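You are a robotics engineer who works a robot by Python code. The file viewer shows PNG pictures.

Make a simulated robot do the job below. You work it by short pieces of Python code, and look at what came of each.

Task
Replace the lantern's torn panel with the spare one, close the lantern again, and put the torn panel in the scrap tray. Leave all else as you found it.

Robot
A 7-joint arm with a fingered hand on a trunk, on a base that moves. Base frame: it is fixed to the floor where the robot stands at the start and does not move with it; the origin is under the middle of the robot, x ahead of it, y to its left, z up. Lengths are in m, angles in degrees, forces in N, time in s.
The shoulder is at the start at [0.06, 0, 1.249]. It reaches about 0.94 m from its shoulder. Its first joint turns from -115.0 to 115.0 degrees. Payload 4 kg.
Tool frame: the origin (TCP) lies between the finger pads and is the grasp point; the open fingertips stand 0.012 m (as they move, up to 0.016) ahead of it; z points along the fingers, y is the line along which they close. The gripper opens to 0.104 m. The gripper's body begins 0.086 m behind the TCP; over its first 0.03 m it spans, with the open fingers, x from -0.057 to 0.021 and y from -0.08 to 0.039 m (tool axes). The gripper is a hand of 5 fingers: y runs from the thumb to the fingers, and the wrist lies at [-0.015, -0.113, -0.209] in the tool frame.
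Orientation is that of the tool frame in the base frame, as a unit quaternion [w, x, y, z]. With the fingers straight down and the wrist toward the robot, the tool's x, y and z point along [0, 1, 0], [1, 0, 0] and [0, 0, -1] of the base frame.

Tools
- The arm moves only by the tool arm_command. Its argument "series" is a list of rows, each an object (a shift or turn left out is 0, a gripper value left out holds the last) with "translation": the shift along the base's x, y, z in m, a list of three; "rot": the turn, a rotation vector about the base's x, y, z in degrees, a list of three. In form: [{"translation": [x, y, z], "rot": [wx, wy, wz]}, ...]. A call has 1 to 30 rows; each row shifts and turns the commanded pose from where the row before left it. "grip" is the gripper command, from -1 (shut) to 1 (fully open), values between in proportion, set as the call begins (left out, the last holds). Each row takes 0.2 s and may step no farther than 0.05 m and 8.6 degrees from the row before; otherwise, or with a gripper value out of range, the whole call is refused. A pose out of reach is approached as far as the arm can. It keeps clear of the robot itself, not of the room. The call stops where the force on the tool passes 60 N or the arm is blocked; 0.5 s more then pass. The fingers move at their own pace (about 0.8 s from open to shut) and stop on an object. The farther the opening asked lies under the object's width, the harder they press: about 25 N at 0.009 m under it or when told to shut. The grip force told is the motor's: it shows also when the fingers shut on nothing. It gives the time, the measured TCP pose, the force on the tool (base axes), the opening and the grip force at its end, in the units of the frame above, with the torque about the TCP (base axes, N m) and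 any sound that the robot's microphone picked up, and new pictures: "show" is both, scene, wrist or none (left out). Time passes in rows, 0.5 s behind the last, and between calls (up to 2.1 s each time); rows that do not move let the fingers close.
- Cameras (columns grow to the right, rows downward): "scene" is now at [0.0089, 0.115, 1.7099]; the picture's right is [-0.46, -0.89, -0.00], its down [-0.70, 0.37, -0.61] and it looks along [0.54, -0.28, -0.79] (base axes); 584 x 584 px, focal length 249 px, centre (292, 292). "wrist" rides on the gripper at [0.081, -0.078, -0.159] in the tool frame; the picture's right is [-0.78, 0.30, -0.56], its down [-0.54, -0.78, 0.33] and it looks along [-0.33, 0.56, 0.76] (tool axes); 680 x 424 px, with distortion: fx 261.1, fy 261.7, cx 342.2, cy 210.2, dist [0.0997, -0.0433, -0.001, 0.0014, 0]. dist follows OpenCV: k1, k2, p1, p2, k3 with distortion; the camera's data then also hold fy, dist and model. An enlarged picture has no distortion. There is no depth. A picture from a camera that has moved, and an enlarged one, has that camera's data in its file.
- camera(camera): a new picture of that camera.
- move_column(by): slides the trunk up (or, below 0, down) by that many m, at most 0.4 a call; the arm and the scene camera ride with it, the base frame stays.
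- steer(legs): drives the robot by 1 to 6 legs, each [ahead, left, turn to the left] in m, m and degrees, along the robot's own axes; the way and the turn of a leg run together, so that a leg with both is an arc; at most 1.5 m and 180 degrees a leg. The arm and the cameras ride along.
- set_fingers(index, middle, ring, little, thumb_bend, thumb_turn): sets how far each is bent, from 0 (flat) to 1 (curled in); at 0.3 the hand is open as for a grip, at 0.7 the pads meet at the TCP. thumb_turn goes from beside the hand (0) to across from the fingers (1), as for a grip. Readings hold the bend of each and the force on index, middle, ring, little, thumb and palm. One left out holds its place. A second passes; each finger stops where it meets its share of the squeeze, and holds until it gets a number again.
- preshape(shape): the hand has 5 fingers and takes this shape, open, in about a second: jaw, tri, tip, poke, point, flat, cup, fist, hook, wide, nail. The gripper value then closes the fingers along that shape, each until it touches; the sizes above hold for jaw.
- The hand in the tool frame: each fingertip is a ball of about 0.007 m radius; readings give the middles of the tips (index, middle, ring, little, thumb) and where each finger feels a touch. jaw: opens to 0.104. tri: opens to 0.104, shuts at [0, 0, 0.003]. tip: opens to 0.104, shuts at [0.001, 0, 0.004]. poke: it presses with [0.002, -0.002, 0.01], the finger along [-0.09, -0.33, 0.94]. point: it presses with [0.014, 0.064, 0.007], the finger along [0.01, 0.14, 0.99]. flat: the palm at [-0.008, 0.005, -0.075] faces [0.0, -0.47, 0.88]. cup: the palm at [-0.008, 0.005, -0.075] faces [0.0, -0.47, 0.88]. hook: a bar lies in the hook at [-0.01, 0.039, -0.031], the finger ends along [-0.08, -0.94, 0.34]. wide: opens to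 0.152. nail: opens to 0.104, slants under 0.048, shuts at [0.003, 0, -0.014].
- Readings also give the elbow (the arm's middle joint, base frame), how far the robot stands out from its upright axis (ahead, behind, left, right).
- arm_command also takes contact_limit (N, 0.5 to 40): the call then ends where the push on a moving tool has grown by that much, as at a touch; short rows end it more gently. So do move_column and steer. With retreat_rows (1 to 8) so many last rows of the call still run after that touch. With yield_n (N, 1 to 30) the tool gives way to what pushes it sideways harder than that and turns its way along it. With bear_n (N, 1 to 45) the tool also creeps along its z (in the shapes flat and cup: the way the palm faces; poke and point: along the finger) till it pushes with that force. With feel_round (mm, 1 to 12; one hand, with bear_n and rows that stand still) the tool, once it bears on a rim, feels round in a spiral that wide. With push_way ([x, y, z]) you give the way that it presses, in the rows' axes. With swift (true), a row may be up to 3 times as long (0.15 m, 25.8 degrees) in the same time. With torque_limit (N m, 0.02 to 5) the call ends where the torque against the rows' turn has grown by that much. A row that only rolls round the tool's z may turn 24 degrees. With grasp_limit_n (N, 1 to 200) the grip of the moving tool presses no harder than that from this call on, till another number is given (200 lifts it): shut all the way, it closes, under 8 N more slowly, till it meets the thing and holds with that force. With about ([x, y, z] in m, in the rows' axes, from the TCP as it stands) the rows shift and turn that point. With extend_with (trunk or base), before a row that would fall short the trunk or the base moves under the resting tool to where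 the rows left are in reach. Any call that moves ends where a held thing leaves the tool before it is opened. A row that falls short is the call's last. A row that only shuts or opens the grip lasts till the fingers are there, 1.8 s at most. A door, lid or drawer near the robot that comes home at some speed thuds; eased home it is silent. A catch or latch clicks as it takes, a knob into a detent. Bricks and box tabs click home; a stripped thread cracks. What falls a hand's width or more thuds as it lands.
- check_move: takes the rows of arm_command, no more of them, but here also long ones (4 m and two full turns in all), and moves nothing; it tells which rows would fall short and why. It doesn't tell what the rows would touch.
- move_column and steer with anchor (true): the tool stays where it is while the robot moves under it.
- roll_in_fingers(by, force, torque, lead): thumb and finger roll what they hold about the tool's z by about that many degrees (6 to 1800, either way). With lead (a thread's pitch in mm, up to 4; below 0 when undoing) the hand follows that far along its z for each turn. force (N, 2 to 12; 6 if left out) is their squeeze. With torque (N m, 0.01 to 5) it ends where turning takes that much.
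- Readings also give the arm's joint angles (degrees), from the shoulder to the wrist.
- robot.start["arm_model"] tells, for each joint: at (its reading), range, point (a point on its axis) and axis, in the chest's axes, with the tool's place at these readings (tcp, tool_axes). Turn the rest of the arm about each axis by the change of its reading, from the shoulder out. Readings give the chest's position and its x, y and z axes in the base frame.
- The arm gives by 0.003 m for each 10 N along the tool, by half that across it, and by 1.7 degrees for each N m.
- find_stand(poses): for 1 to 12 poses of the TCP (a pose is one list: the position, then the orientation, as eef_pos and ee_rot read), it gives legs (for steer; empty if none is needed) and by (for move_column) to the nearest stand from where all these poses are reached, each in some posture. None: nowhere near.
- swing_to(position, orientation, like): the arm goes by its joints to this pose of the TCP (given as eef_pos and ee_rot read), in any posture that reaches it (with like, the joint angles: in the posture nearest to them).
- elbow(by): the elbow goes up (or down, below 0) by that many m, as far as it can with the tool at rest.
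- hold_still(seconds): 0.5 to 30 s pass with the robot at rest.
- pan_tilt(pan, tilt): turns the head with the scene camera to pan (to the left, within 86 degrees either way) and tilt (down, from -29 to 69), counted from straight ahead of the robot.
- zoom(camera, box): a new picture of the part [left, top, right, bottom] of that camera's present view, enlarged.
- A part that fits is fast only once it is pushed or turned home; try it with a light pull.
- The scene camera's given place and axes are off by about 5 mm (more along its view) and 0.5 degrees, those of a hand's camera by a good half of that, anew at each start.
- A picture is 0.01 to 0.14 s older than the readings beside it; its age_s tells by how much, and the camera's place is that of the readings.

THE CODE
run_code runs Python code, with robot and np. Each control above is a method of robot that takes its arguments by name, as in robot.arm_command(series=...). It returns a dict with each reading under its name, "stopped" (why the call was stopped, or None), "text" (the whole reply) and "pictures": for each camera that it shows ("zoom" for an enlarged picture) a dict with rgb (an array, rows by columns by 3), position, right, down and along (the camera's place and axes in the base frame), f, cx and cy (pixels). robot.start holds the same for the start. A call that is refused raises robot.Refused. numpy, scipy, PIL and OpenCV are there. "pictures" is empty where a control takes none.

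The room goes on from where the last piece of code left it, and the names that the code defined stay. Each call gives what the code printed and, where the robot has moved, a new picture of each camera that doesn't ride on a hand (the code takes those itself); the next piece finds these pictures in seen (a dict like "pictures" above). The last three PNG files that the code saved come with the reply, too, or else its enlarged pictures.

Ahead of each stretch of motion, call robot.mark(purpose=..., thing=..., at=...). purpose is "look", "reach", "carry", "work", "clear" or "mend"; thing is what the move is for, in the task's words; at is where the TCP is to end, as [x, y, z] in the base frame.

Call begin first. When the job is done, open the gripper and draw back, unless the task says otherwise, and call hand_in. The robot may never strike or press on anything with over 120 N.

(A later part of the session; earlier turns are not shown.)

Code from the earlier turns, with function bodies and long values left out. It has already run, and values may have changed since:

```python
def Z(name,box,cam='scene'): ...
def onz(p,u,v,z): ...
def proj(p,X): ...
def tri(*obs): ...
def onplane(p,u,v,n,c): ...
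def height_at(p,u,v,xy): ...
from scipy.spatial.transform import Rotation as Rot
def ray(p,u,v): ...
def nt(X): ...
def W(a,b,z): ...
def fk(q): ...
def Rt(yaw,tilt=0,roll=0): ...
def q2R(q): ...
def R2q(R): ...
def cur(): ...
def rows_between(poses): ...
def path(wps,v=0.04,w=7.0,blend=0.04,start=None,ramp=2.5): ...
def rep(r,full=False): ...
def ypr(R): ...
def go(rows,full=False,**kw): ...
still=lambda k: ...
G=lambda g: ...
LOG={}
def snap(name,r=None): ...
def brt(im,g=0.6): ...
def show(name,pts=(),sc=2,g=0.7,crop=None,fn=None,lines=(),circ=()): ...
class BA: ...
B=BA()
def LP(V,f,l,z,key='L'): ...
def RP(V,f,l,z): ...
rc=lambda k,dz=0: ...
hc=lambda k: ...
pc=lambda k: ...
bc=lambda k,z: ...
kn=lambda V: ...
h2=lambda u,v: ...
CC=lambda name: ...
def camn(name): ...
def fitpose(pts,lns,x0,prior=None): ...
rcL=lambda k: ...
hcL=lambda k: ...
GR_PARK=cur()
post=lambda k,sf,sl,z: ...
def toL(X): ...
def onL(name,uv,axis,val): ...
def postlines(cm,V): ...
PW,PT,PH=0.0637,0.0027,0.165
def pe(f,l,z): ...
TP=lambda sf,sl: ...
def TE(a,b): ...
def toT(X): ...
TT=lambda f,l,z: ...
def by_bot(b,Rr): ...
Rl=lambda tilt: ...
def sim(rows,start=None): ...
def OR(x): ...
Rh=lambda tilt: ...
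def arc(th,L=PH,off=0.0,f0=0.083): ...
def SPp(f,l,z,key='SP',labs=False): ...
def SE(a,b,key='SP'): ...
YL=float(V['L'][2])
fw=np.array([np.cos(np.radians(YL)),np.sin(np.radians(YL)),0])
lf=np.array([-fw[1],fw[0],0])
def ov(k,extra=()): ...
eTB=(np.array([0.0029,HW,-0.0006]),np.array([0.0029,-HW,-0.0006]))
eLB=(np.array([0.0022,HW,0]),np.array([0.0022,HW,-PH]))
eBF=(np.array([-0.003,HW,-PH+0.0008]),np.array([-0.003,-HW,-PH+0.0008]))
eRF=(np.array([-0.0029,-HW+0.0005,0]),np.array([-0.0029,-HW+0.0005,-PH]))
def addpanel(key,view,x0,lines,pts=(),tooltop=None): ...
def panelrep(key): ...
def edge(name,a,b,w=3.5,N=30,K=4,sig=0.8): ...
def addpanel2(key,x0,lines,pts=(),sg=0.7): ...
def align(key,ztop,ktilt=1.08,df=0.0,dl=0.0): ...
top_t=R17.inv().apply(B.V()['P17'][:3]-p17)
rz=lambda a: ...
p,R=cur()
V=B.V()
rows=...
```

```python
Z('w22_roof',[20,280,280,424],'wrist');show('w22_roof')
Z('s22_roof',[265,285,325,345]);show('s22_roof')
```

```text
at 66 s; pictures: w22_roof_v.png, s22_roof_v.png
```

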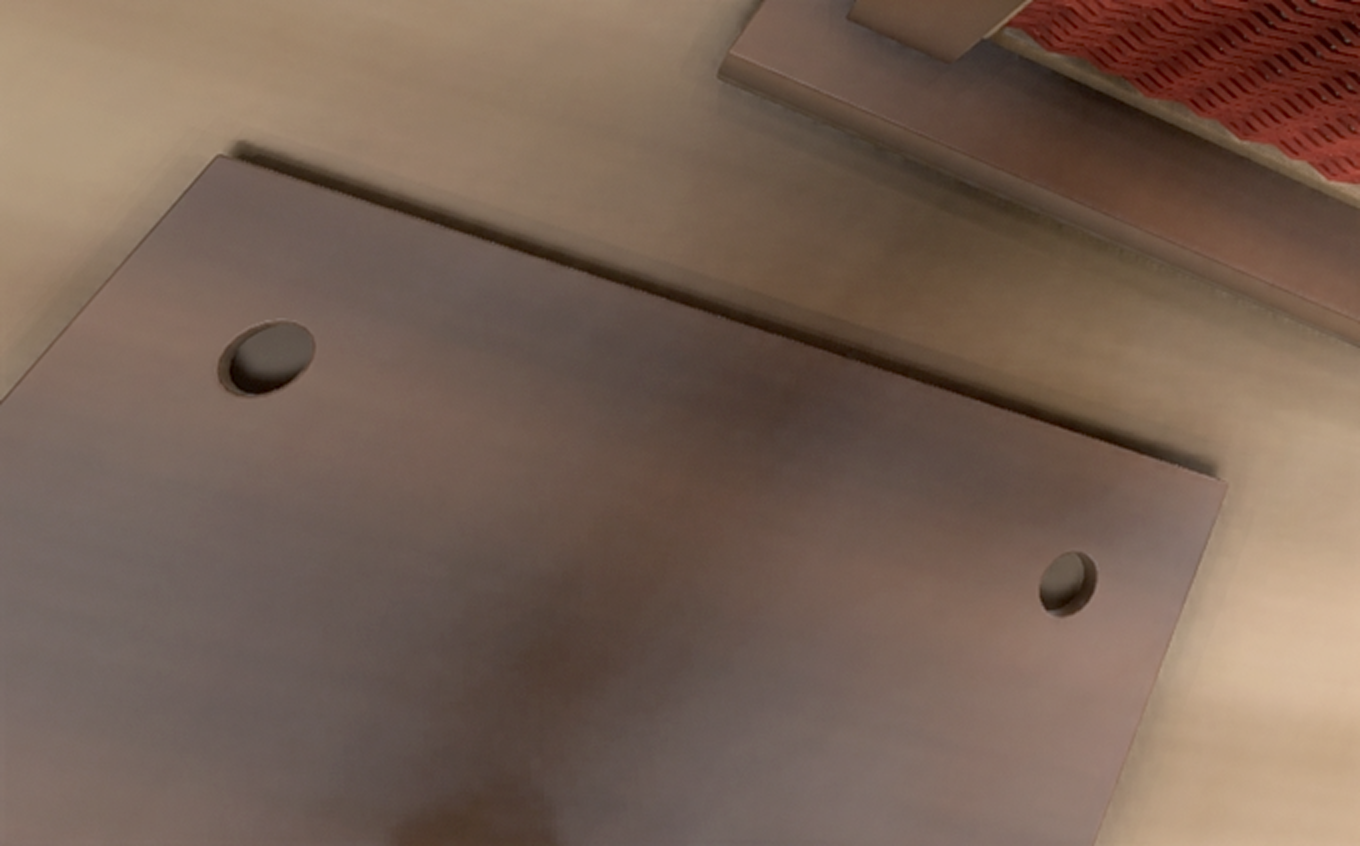

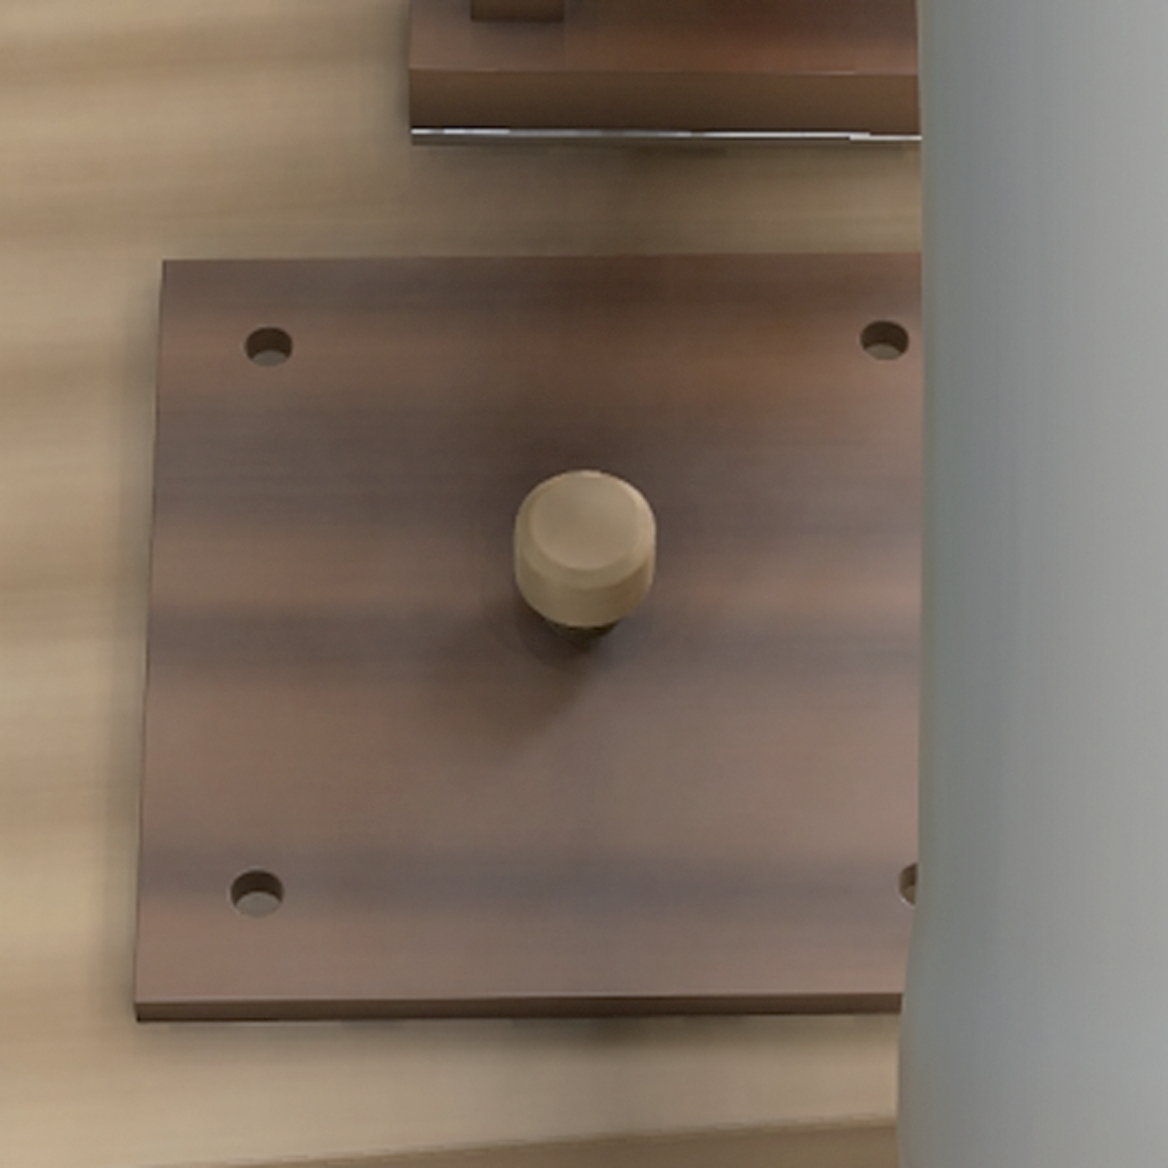

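```python
V=B.V();aa,bb=V['a'],V['b']
xr=fitpose([('w22_roof',h2(218,154),rcL('BL')),('w22_roof',h2(1228,483),rcL('BR')),('w22_roof',h2(267,358),hcL('BL')),('w22_roof',h2(1068,584),hcL('BR'))],[],[0.509,-0.149,0.8125,-26,0,0],prior=[.01,.01,.001,3,.05,.05])
xs=fitpose([('s22_roof',h2(163,261),rcL('BL')),('s22_roof',h2(134,1002),rcL('FL')),('s22_roof',h2(269,346),hcL('BL')),('s22_roof',h2(885,340),hcL('BR')),('s22_roof',h2(257,892),hcL('FL'))],[],[0.509,-0.149,0.8125,-26,0,0],prior=[.01,.01,.001,3,.05,.05])
KN2=np.r_[(xr[:2]+xs[:2]+GR_PARK[0][:2])/3,0.838]-0.0005*fw;print(KN2)
p,R=cur()
robot.mark(purpose='clear',thing="spare panel",at=list(map(float,p+[0,0,0.05])))
r=go(still(1),grip=G(0.05))
robot.mark(purpose='reach',thing="lantern's roof knob",at=list(map(float,KN2)))
p,R=cur()
rows=path([(p+[0,0,0.06],R),(LP(V,-0.16,0.04,1.05),Rt(YL)),(KN2+[0,0,0.08],Rt(YL)),(KN2,Rt(YL))],v=0.038,blend=0.03,ramp=3.5)
for pp,RR in sim(rows): print(toL(pp).round(3),ypr(RR))
r=go(rows,full=True);print(KN2-cur()[0])
snap('w23')
Z('w23_k',[280,190,420,330],'wrist');Z('w23_BL',[220,105,340,180],'wrist'); Z('w23_FL',[75,303,195,378],'wrist'); Z('w23_FR',[300,348,420,423],'wrist')
show('w23_k')
```

```text
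pose [  0.5079  -0.149    0.8115 -26.1103  -0.003    0.0012] sd [0.0002 0.0002 0.0007 0.1066 0.05   0.05  ] res [-0.  -0.2  0.6  0.2 -0.3 -0.   0.2 -0.  -0.1  0.  -1.  -0.  -0.1  0. ]
pose [  0.5062  -0.1482   0.8123 -26.1344  -0.0059  -0.0017] sd [0.0006 0.0003 0.0009 0.1191 0.0496 0.0497] res [-0.  -0.9  0.2 -0.2 -0.1  0.1  0.1 -0.  -0.1  0.9 -0.3  0.1 -0.2 -0.  -0.1 -0. ]
[ 0.507  -0.1487  0.838 ]
{'t': 67.5, 'eef_pos': [0.6249, -0.2709, 0.9939], 'ft_force': [0.6, -0.8, 0.0], 'ft_torque': [0.0, -0.01, 0.0], 'finger_gap': 0.049, 'grasp_force': 0.1, 'finger forces': [0.0, 0.0, 0.0, 0.1, 0.0, 0.0], 'stopped': None} ypr [-28.73   3.48  -0.86]
[-0.067 -0.     1.004] [-28.73   3.48  -0.86]
[-0.067 -0.     1.024] [-28.73   3.48  -0.86]
[-0.079  0.005  1.05 ] [-28.6    3.02  -0.75]
[-0.112  0.019  1.052] [-28.23   1.81  -0.46]
[-0.144  0.033  1.049] [-27.86   0.61  -0.16]
[-0.171  0.042  1.028] [-27.67   0.01  -0.  ]
[-0.187  0.045  0.997] [-27.67  -0.     0.  ]
[-0.204  0.048  0.965] [-27.67  -0.     0.  ]
[-0.219  0.051  0.934] [-27.67  -0.     0.  ]
[-0.228  0.053  0.899] [-27.67  -0.     0.  ]
[-0.228  0.053  0.869] [-27.67  -0.     0.  ]
[-0.228  0.053  0.848] [-27.67  -0.     0.  ]
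[-0.228  0.053  0.838] [-27.67  -0.     0.  ]
t: 70.6
eef_pos: [0.5051, -0.1481, 0.8379]
ee_rot: [0.002, 0.856, 0.517, -0.002]
ft_force: [0.3, -0.1, 0.2]
ft_torque: [0.04, 0.01, -0.02]
finger_gap: 0.0493
grasp_force: 0.0
shape: tri
bend: [0.5, 0.51, 0.95, 0.96, 0.51, 1.0]
finger forces: [0.0, 0.0, 0.0, 0.0, 0.0, 0.0]
fingertips: [[0.0092, 0.0322, 0.0042], [-0.0091, 0.0317, 0.004], [-0.0251, -0.0073, -0.0556], [-0.0358, -0.0081, -0.0619], [0.0, -0.0328, 0.003]]
joint angles: [37.7, 68.7, 21.4, 109.1, 24.9, -37.7, -34.0]
elbow: [0.3185, -0.2008, 1.3769]
joints allow a turn about the tool's z of: [330.0, -220.0]
trunk travel left (down, up): [-0.829, 0.161]
robot x, y, heading: [-0.0011, 0.003, -0.0]
stands out: [0.563, 0.276, 0.276, 0.277]
chest position: [0.002, -0.0, 1.2487]
chest axes: [[1.0, 0.0, -0.0016], [0.0, 1.0, 0.0002], [0.0016, -0.0002, 1.0]]
head pan, tilt: [-27.5, 52.1]
[ 0.0019 -0.0006  0.0001]
at 71 s; pictures: scene, w23.png, w23_k_v.png
```

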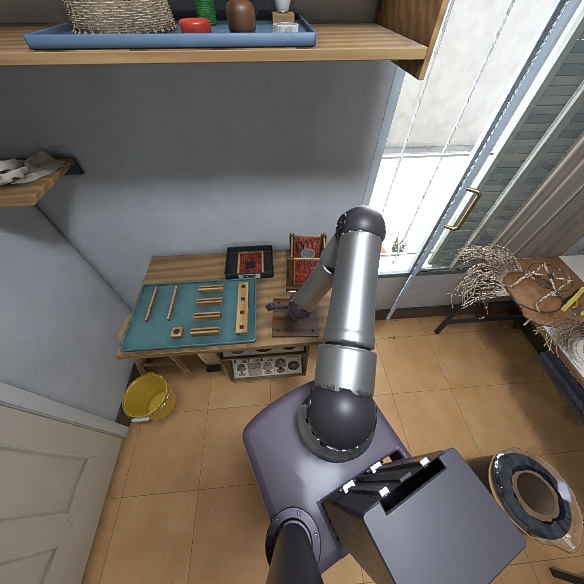

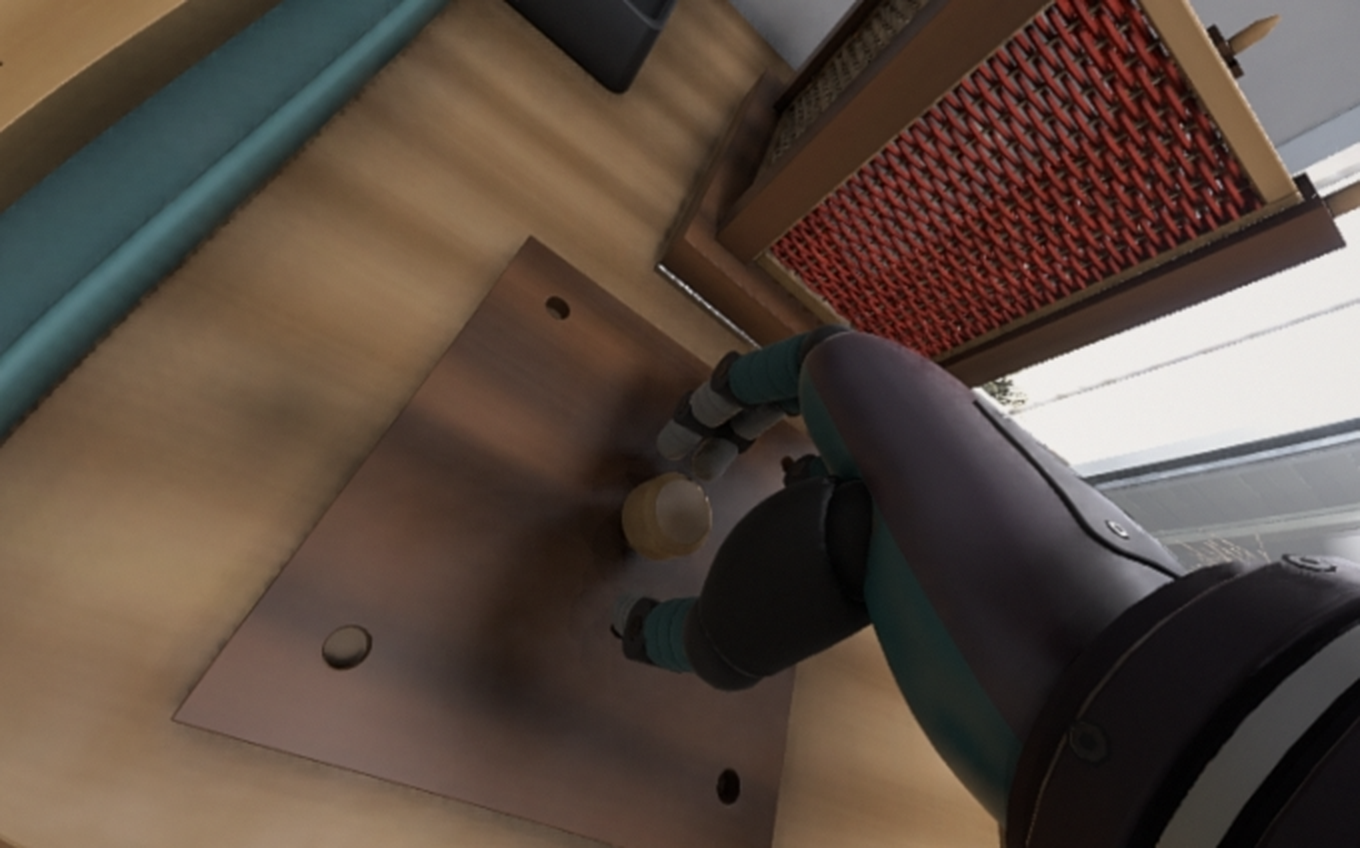

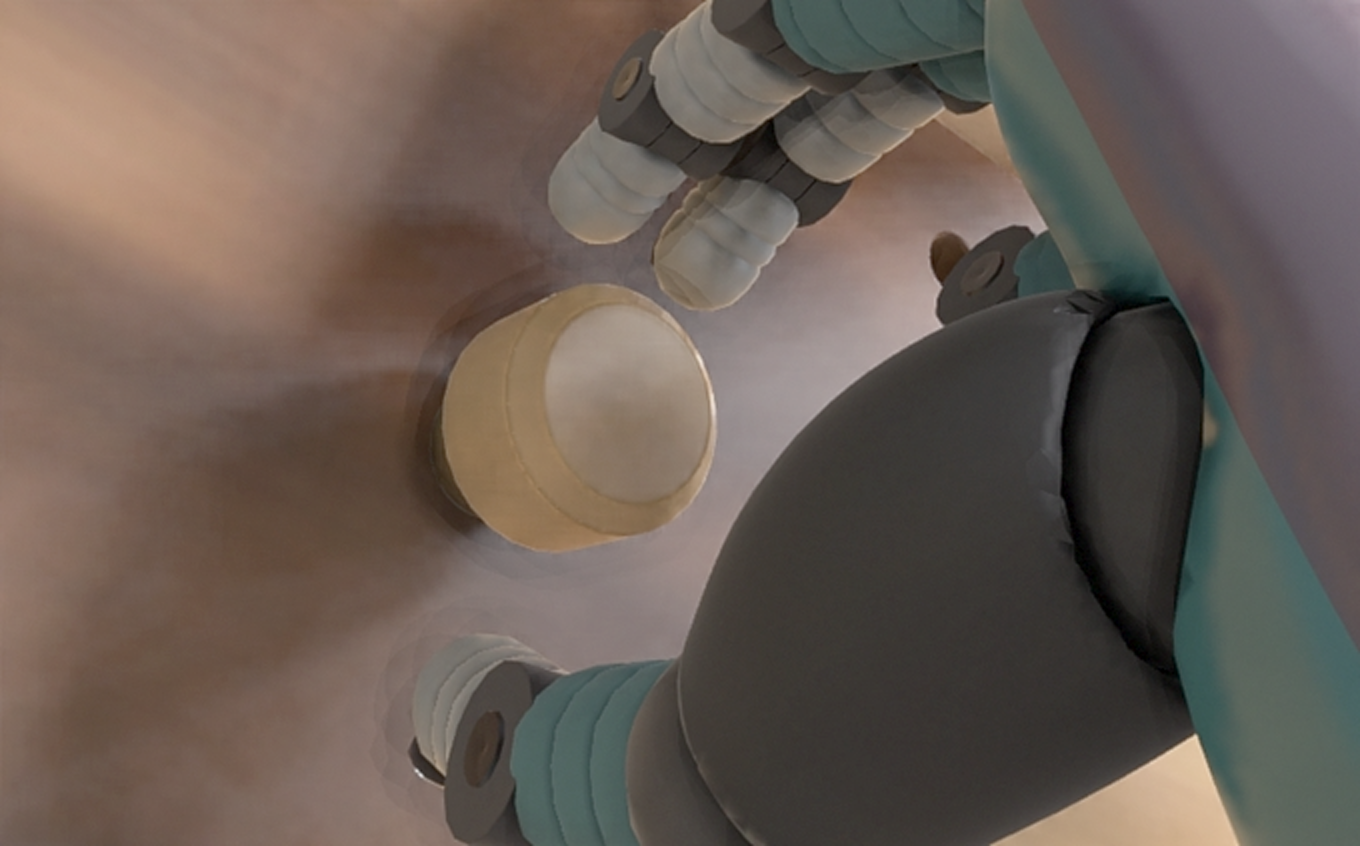

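```python
p,R=cur();p3,R3=LOG['w3']
k23=onz(camn('w23_k'),*h2(627,402),0.8445);k3=onz(camn('w3_k'),*h2(628,424),1.0437)
t23=R.inv().apply(k23-p);t3=R3.inv().apply(k3-p3);print(t23,t3)
d=R.apply(t23-t3);d[2]=-0.0005;print(d)
r=go([{'translation':list(map(float,d*0.9))}]+still(6),grip=-1,grasp_limit_n=20,full=True)
snap('w24');Z('w24_k',[280,190,420,330],'wrist');show('w24_k')
```

```text
[-0.0001  0.0028 -0.0066] [ 0.0007  0.0017 -0.0066]
[ 0.0006 -0.0012 -0.0005]
t: 72.5
eef_pos: [0.5053, -0.1495, 0.8381]
ee_rot: [0.002, 0.856, 0.517, -0.002]
ft_force: [-0.2, 0.3, -0.9]
mean force: [0.37, -0.11, -0.07]
ft_torque: [0.01, -0.02, 0.0]
finger_gap: 0.0223
grasp_force: 16.3
shape: tri
bend: [0.63, 0.65, 0.99, 1.0, 0.59, 1.0]
finger forces: [8.5, 5.0, 0.1, 0.1, 13.0, 0.0]
fingertips: [[0.0094, 0.0154, 0.004], [-0.0101, 0.015, 0.0025], [-0.0244, -0.0066, -0.062], [-0.0355, -0.0066, -0.0671], [-0.001, -0.0213, 0.0034]]
touch: [[0.0074, 0.0122, 0.0042], [-0.0068, 0.0092, 0.0024], -, -, [0.0014, -0.0176, 0.0026]]
joint angles: [37.8, 68.8, 21.4, 108.9, 24.6, -37.6, -34.0]
elbow: [0.3183, -0.1994, 1.3783]
joints allow a turn about the tool's z of: [330.0, -220.0]
trunk travel left (down, up): [-0.829, 0.161]
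robot x, y, heading: [-0.0011, 0.003, -0.0]
stands out: [0.553, 0.276, 0.276, 0.278]
chest position: [0.0019, -0.0, 1.2487]
chest axes: [[1.0, 0.0001, -0.0016], [-0.0001, 1.0, 0.0002], [0.0016, -0.0002, 1.0]]
head pan, tilt: [-27.5, 52.1]
at 72 s; pictures: scene, w24.png, w24_k_v.png
```

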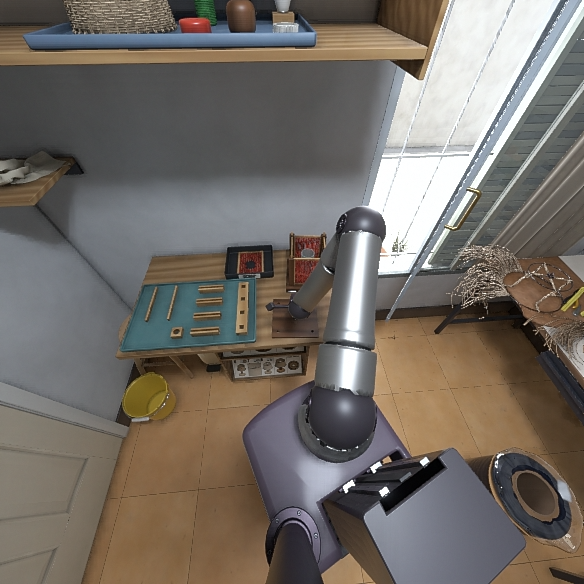

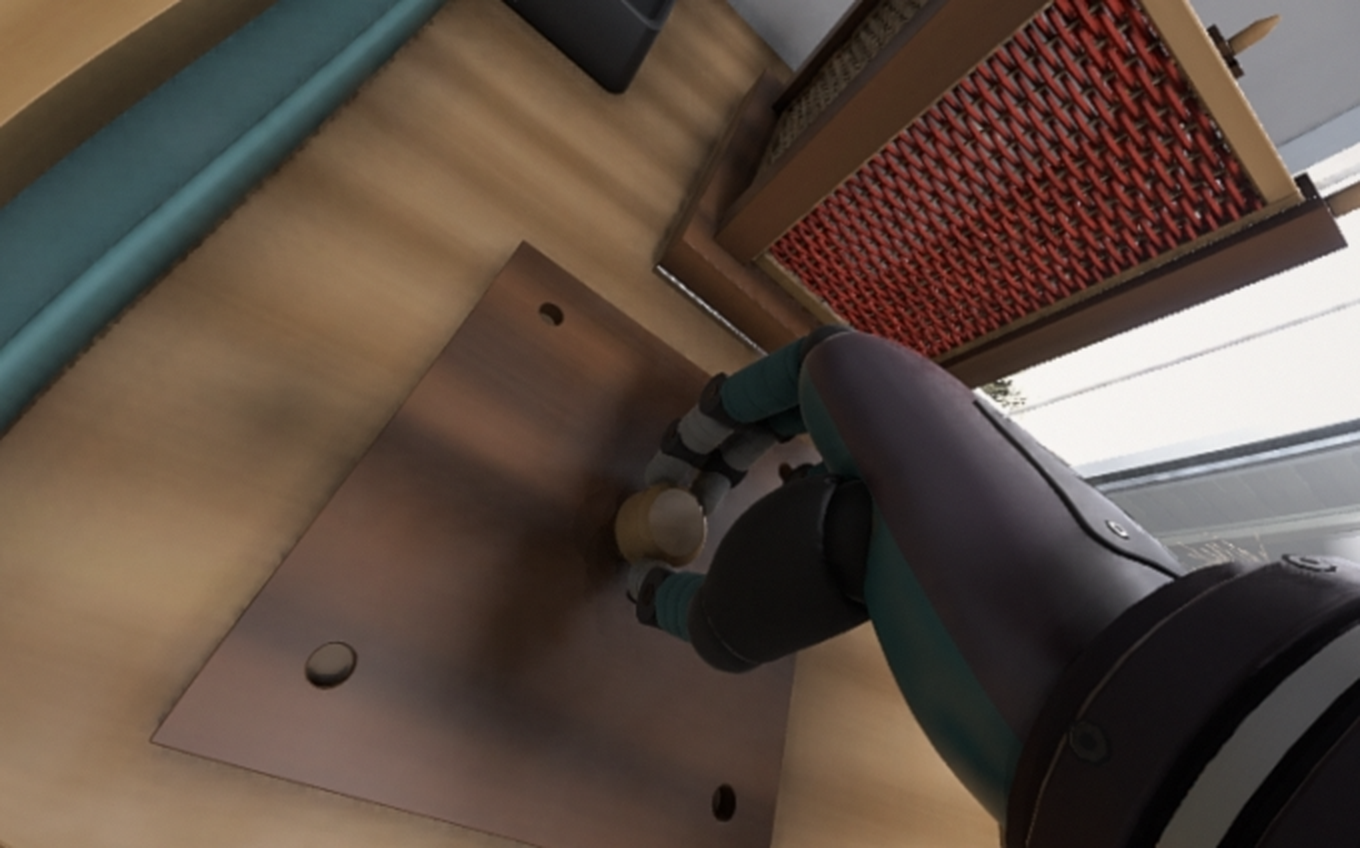

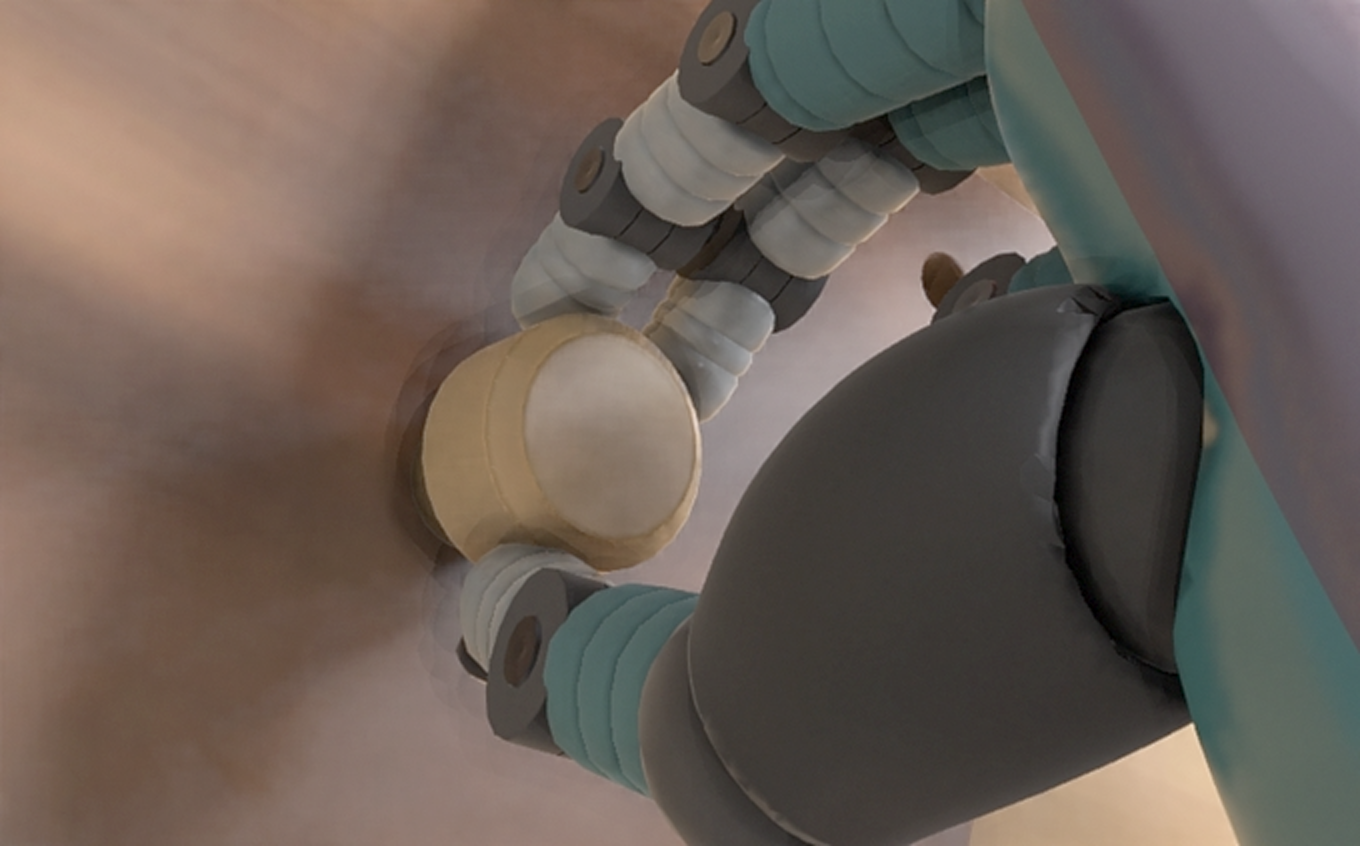

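```python
V=B.V();p,R=cur()
Hr=LP(V,0.002,-0.002,1.068);Rr=Rt(YL-2.3,0.3,-0.3)
robot.mark(purpose='carry',thing="lantern's roof",at=list(map(float,LP(V,0.002,-0.002,1.037))))
rows=path([(p+[0,0,0.06],R),(p+[0,0,0.257],Rt(YL-1)),(Hr+[0,0,0.027],Rr),(Hr,Rr)],v=0.035,blend=0.035,ramp=4)
for pp,RR in sim(rows): print(toL(pp).round(3),ypr(RR))
r=go(rows,full=True);print(toL(cur()[0]))
snap('w25')
Z('w25_BL',[215,105,335,180],'wrist'); Z('w25_FL',[70,308,190,383],'wrist'); Z('w25_FR',[300,348,420,423],'wrist')
for k in ('w25_BL','w25_FL','w25_FR'): ov(k)
```

```text
[-0.229  0.052  0.846] [-27.74   0.08  -0.31]
[-0.229  0.052  0.863] [-27.74   0.08  -0.31]
[-0.229  0.052  0.888] [-27.76   0.08  -0.31]
[-0.229  0.052  0.921] [-27.85   0.07  -0.28]
[-0.229  0.052  0.955] [-28.     0.06  -0.22]
[-0.229  0.052  0.988] [-28.16   0.04  -0.17]
[-0.229  0.052  1.021] [-28.32   0.03  -0.12]
[-0.229  0.052  1.054] [-28.47   0.02  -0.06]
[-0.221  0.05   1.086] [-28.67   0.01  -0.03]
[-0.191  0.043  1.095] [-28.88   0.05  -0.05]
[-0.159  0.035  1.095] [-29.06   0.09  -0.09]
[-0.126  0.028  1.095] [-29.25   0.13  -0.13]
[-0.094  0.02   1.095] [-29.43   0.17  -0.18]
[-0.061  0.013  1.095] [-29.61   0.22  -0.22]
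[-0.029  0.005  1.095] [-29.79   0.26  -0.26]
[-0.006 -0.     1.089] [-29.92   0.29  -0.29]
[ 0.002 -0.002  1.076] [-29.97   0.3   -0.3 ]
[ 0.002 -0.002  1.068] [-29.97   0.3   -0.3 ]
t: 76.9
eef_pos: [0.6867, -0.3049, 1.0669]
ee_rot: [0.004, 0.864, 0.503, 0.003]
ft_force: [0.8, -0.8, -2.1]
ft_torque: [0.03, 0.02, 0.01]
finger_gap: 0.0188
grasp_force: 19.0
shape: tri
bend: [0.63, 0.64, 1.0, 1.0, 0.59, 1.0]
finger forces: [11.5, 7.6, 0.0, 0.1, 17.1, 0.0]
fingertips: [[0.0094, 0.0154, 0.004], [-0.0104, 0.0146, 0.0047], [-0.0253, -0.004, -0.0664], [-0.037, -0.006, -0.0715], [-0.0013, -0.0208, 0.0027]]
touch: [[0.0071, 0.0121, 0.0036], [-0.0071, 0.0107, 0.004], -, -, [-0.0002, -0.0161, 0.0041]]
joint angles: [4.4, 60.3, -42.5, 68.6, 62.3, 31.2, -33.9]
elbow: [0.3654, -0.0246, 1.4218]
joints allow a turn about the tool's z of: [90.0, -80.0]
trunk travel left (down, up): [-0.829, 0.161]
robot x, y, heading: [-0.0011, 0.003, -0.0]
stands out: [0.733, 0.276, 0.276, 0.37]
chest position: [0.0022, 0.0001, 1.2483]
chest axes: [[1.0, 0.0, -0.0023], [0.0, 1.0, 0.0002], [0.0023, -0.0002, 1.0]]
head pan, tilt: [-27.5, 52.1]
[ 0.0035 -0.0018  1.0669]
at 77 s; pictures: scene, w25_BL_v.png, w25_FL_v.png, w25_FR_v.png
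```

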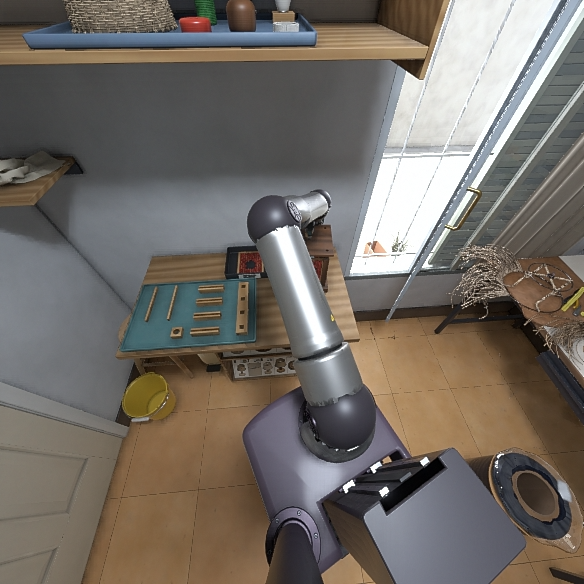

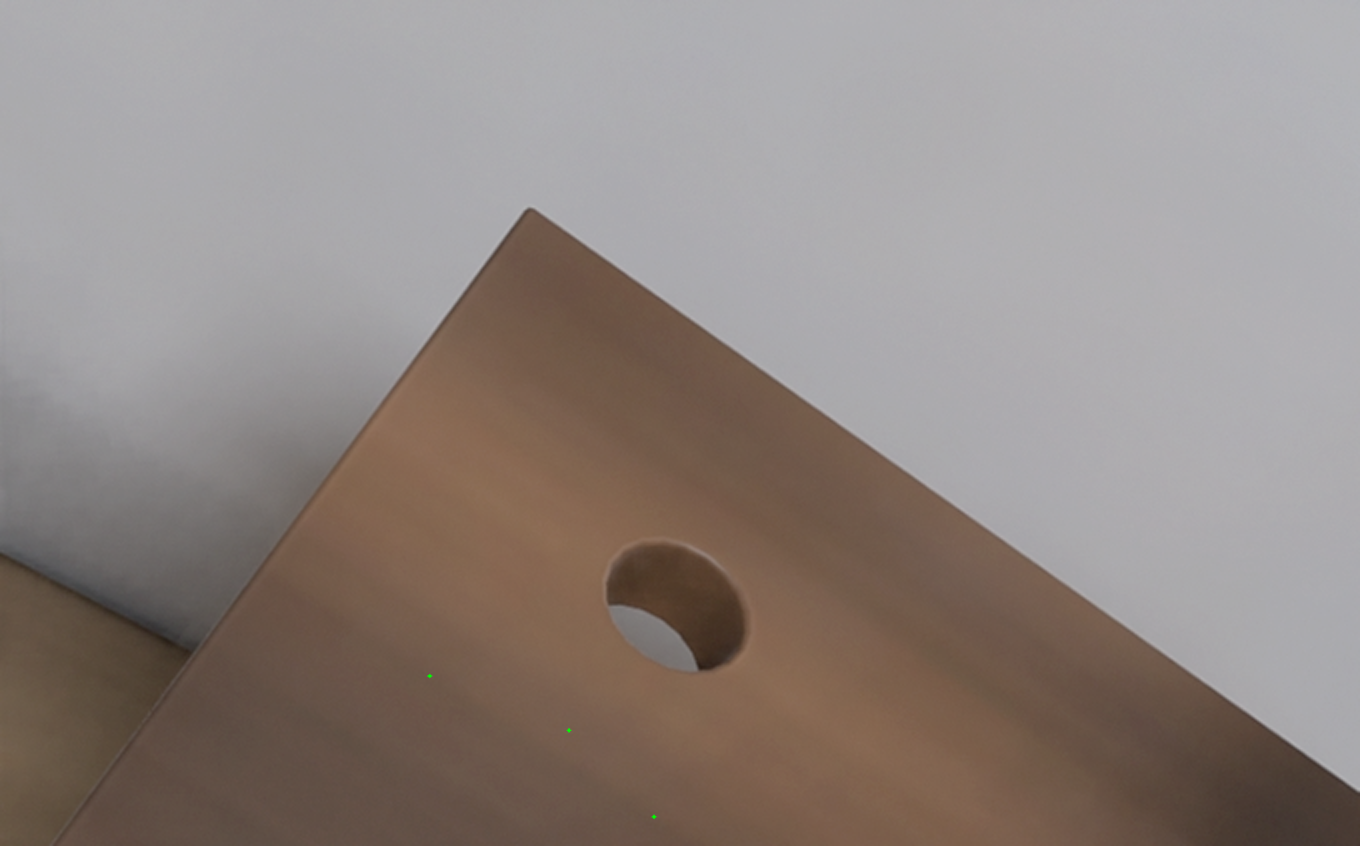

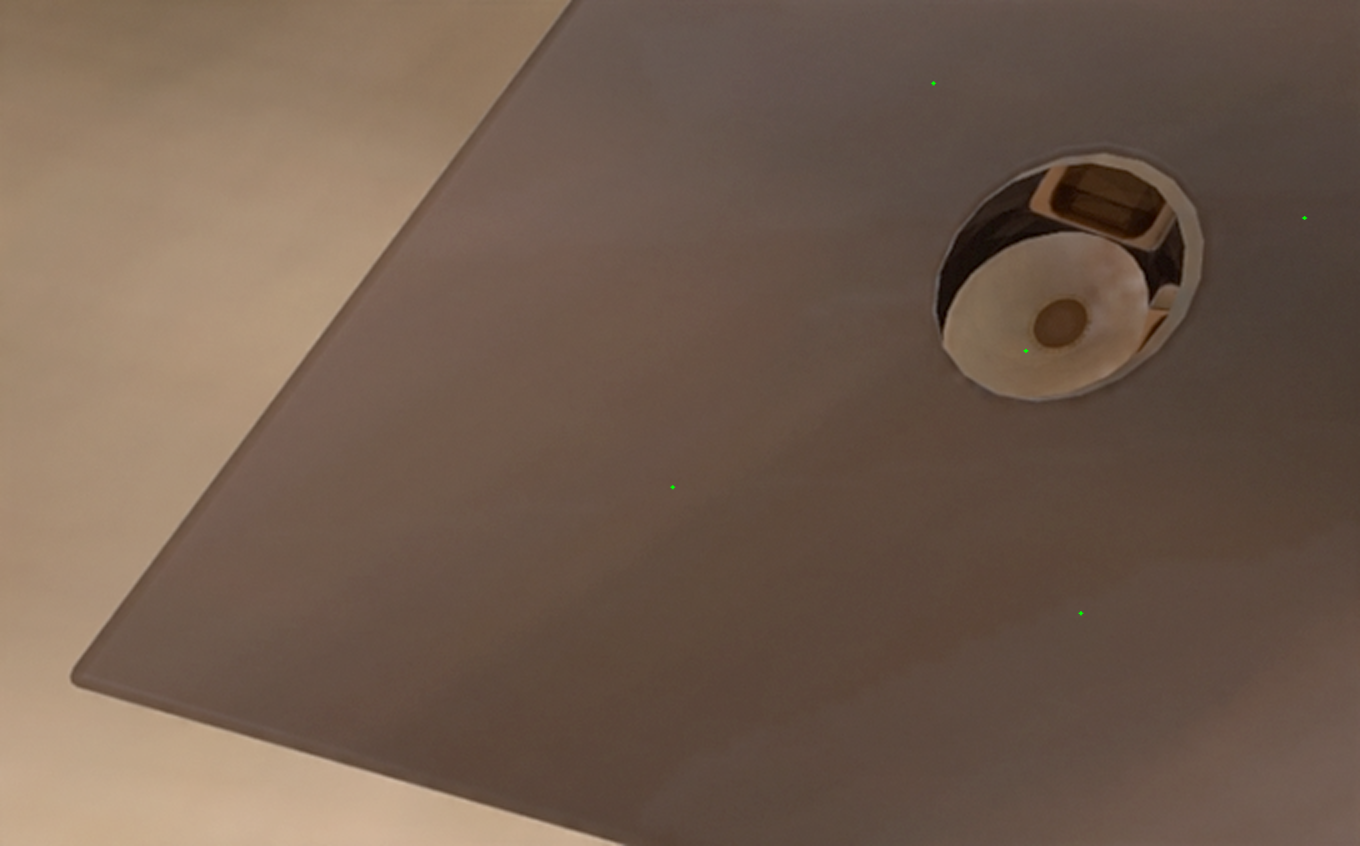

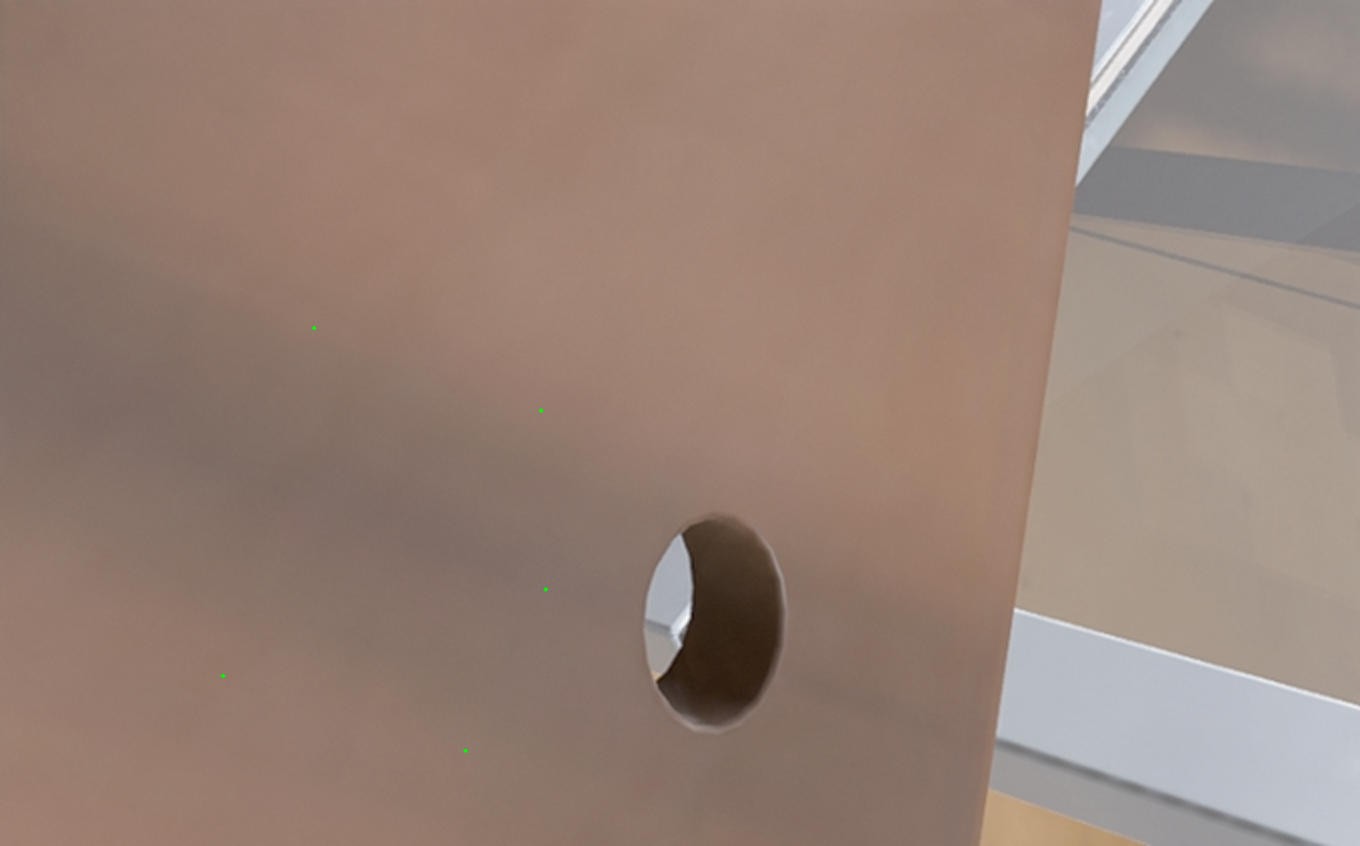

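```python
Z('w25_tray',[0,10,220,250],'wrist');Z('s25_lan',[295,212,345,262])
V=B.V();cm=camn('w25_tray')
show('w25_tray',lines=[tuple(proj(cm,x)-0.5 for x in TE(a,b)(V)) for a,b in (((1,1),(1,-1)),((1,-1),(-1,-1)),((-1,-1),(-1,1)),((1,1),(-1,1)))])
ov('s25_lan')
x25=fitpose([('w25_BL',h2(529,206),rcL('BL')),('w25_FL',h2(66,683),rcL('FL')),('w25_BL',h2(677,605),hcL('BL')),('w25_FL',h2(1069,276),hcL('FL')),('w25_FR',h2(715,622),hcL('FR'))],
 [('w25_FR',[h2(1101,0),h2(981,840)],rcL('FR'),rcL('BR')),('w25_BL',[h2(1358,791)],rcL('BL'),rcL('BR'))],[0.685,-0.302,1.04,-27.6,0,0])
print(toL(x25[:3]),x25[3]-YL,ypr(cur()[1]))
print('pin seen',onL('w25_FL',h2(1060,323),2,V['zr']+V['pin']))
```

```text
pose [  0.6864  -0.3027   1.0391 -28.5488  -0.8169  -0.336 ] sd [0.0001 0.     0.0001 0.0304 0.1199 0.1131] res [ 0.3 -0.4 -0.2 -0.2 -0.4  0.3  0.2  0.3 -0.1 -0.2 -0.4  0.2 -0.3]
[ 0.0023 -0.      1.0391] -0.8819361634155278 [-29.59   0.57   0.07]
pin seen [-0.0682  0.0691  1.0208]
at 77 s; pictures: w25_tray_v.png, s25_lan_v.png
```

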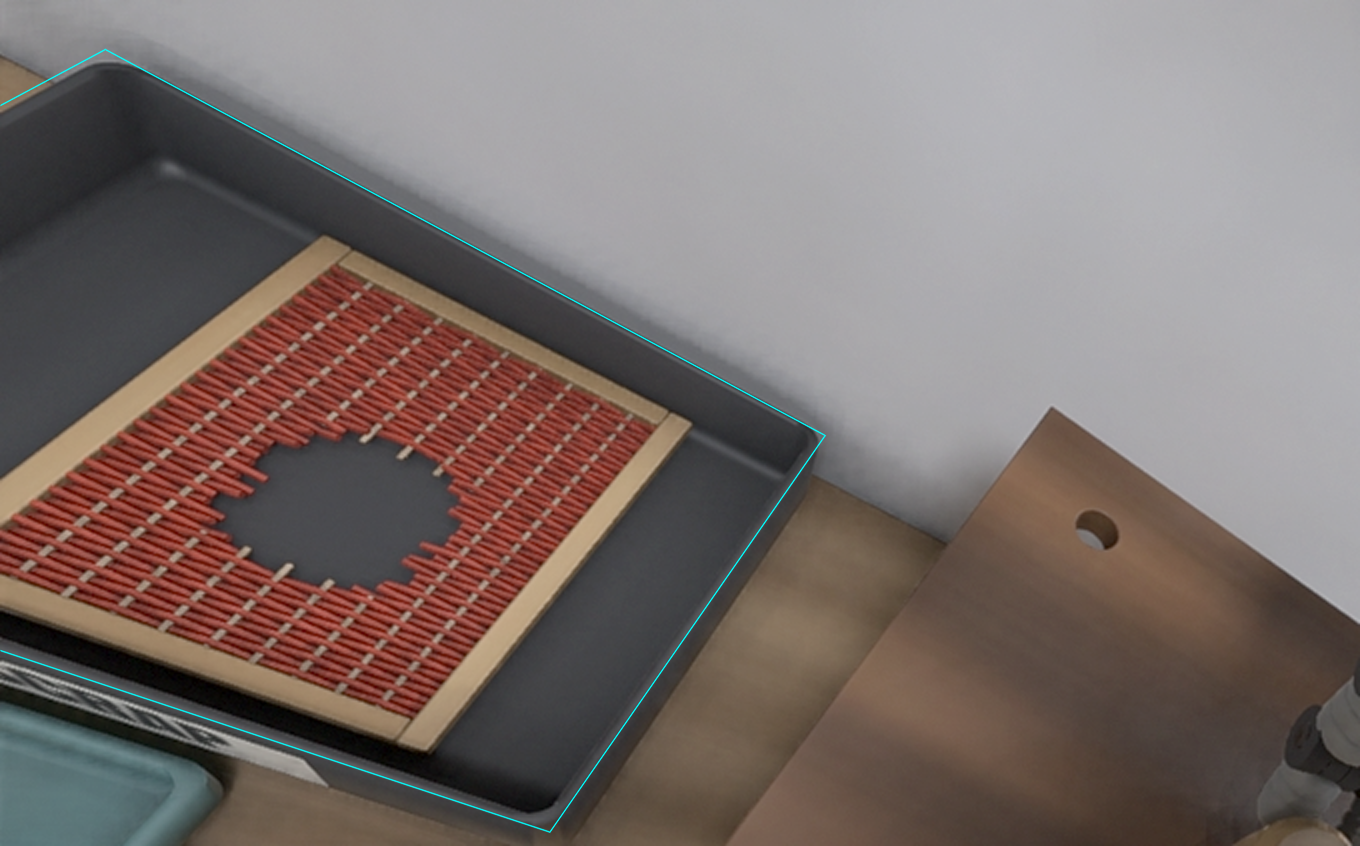

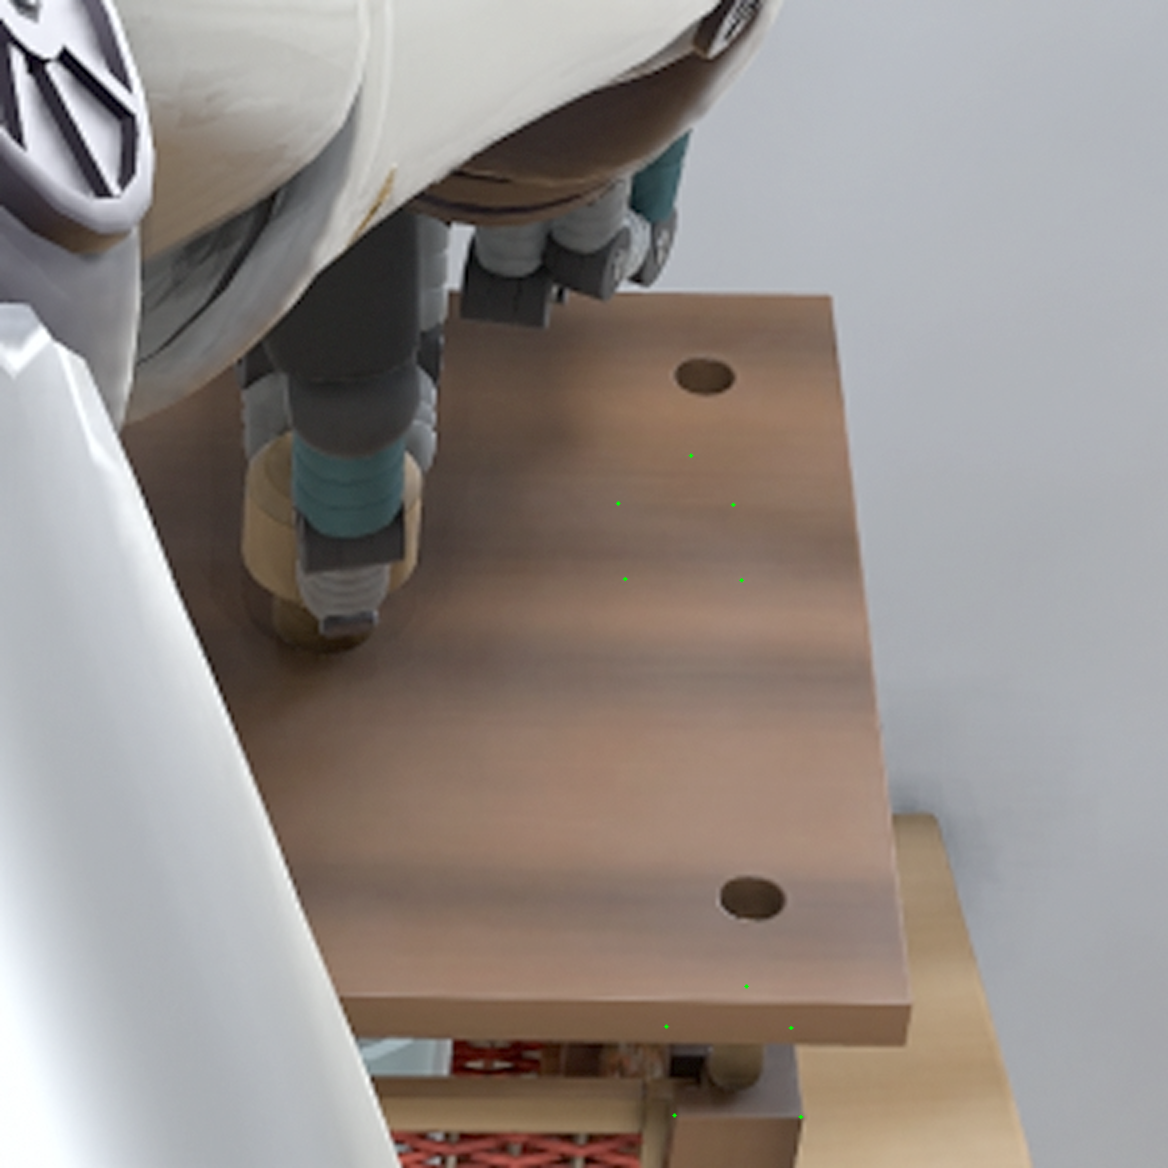

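```python
xs=fitpose([('s25_lan',h2(833,296),rcL('BR')),('s25_lan',h2(912,1005),rcL('FR')),('s25_lan',h2(705,376),hcL('BR')),('s25_lan',h2(752,898),hcL('FR'))],[('s25_lan',[h2(345,997)],rcL('FR'),rcL('FL')),('s25_lan',[h2(460,293)],rcL('BR'),rcL('BL'))],x25,prior=[.01,.01,.0005,3,.15,.15])
print(toL(xs[:3]),xs[3]-YL)
p,R=cur()
xc=x25.copy();xc[:3]+= -0.0016*fw+0.0007*lf;xc[3]=(x25[3]+xs[3])/2
dR=Rot.from_euler('z',YL,degrees=True)*OR(xc).inv()
tgt=LP(V,0,0,xc[2]-0.005)+dR.apply(p-xc[:3])
print(toL(tgt)-toL(p),np.degrees(dR.as_rotvec()))
rv=np.degrees(dR.as_rotvec())
rows=[{'translation':list(map(float,(tgt-p)/2)),'rot':list(map(float,rv/2))}]*2+[{'translation':[0,0,-0.002]}]*9+[{'translation':[0,0,-0.0013]}]*7
r=go(rows,contact_limit=5,full=True);print(toL(cur()[0]))
snap('w26')
Z('w26_BL',[215,105,335,180],'wrist'); Z('w26_FL',[70,308,190,383],'wrist');Z('s26_lan',[295,215,345,265])
for k in ('w26_FL','s26_lan'): ov(k)
```

```text
pose [  0.6854  -0.3018   1.0391 -28.4997  -0.8311  -0.4055] sd [0.0005 0.0004 0.0005 0.1191 0.1031 0.1462] res [-0.5 -0.   0.1 -0.1  0.2  0.8  0.1  1.1 -0.7 -1.1 -0.1  0.1 -0.   0.  -0.1 -0.5]
[0.0009 0.0003 1.0391] -0.8328081706575148
[-0.001  -0.0008 -0.005 ] [-0.0883 -0.8789  0.855 ]
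t: 81.5
eef_pos: [0.6856, -0.3041, 1.0377]
ee_rot: [0.008, 0.863, 0.506, 0.005]
ft_force: [0.7, -1.1, -0.3]
ft_torque: [-0.04, -0.03, -0.02]
finger_gap: 0.0185
grasp_force: 19.6
shape: tri
bend: [0.63, 0.64, 1.0, 1.0, 0.59, 1.0]
finger forces: [14.2, 8.8, 0.1, 0.0, 18.5, 0.0]
fingertips: [[0.0087, 0.0152, 0.0035], [-0.0078, 0.0143, 0.0048], [-0.0253, -0.004, -0.0664], [-0.037, -0.006, -0.0715], [0.0007, -0.0208, 0.0031]]
touch: [[0.0077, 0.0122, 0.0036], [-0.0052, 0.0119, 0.0051], -, -, [0.0004, -0.0176, 0.0026]]
joint angles: [6.1, 61.7, -38.5, 69.4, 64.5, 27.1, -38.0]
elbow: [0.3667, -0.0329, 1.413]
joints allow a turn about the tool's z of: [90.0, -80.0]
trunk travel left (down, up): [-0.828, 0.162]
robot x, y, heading: [-0.0011, 0.003, -0.0]
stands out: [0.732, 0.276, 0.276, 0.369]
chest position: [0.002, 0.0001, 1.2483]
chest axes: [[1.0, 0.0, -0.0021], [0.0, 1.0, 0.0001], [0.0021, -0.0001, 1.0]]
head pan, tilt: [-27.5, 52.1]
stopped in row 18: the force on the tool changed by as much as was asked; the commanded pose now lies on the row's line, as far along as the tool got
[ 0.0022 -0.0016  1.0377]
at 82 s; pictures: scene, w26.png, w26_FL_v.png, s26_lan_v.png
```

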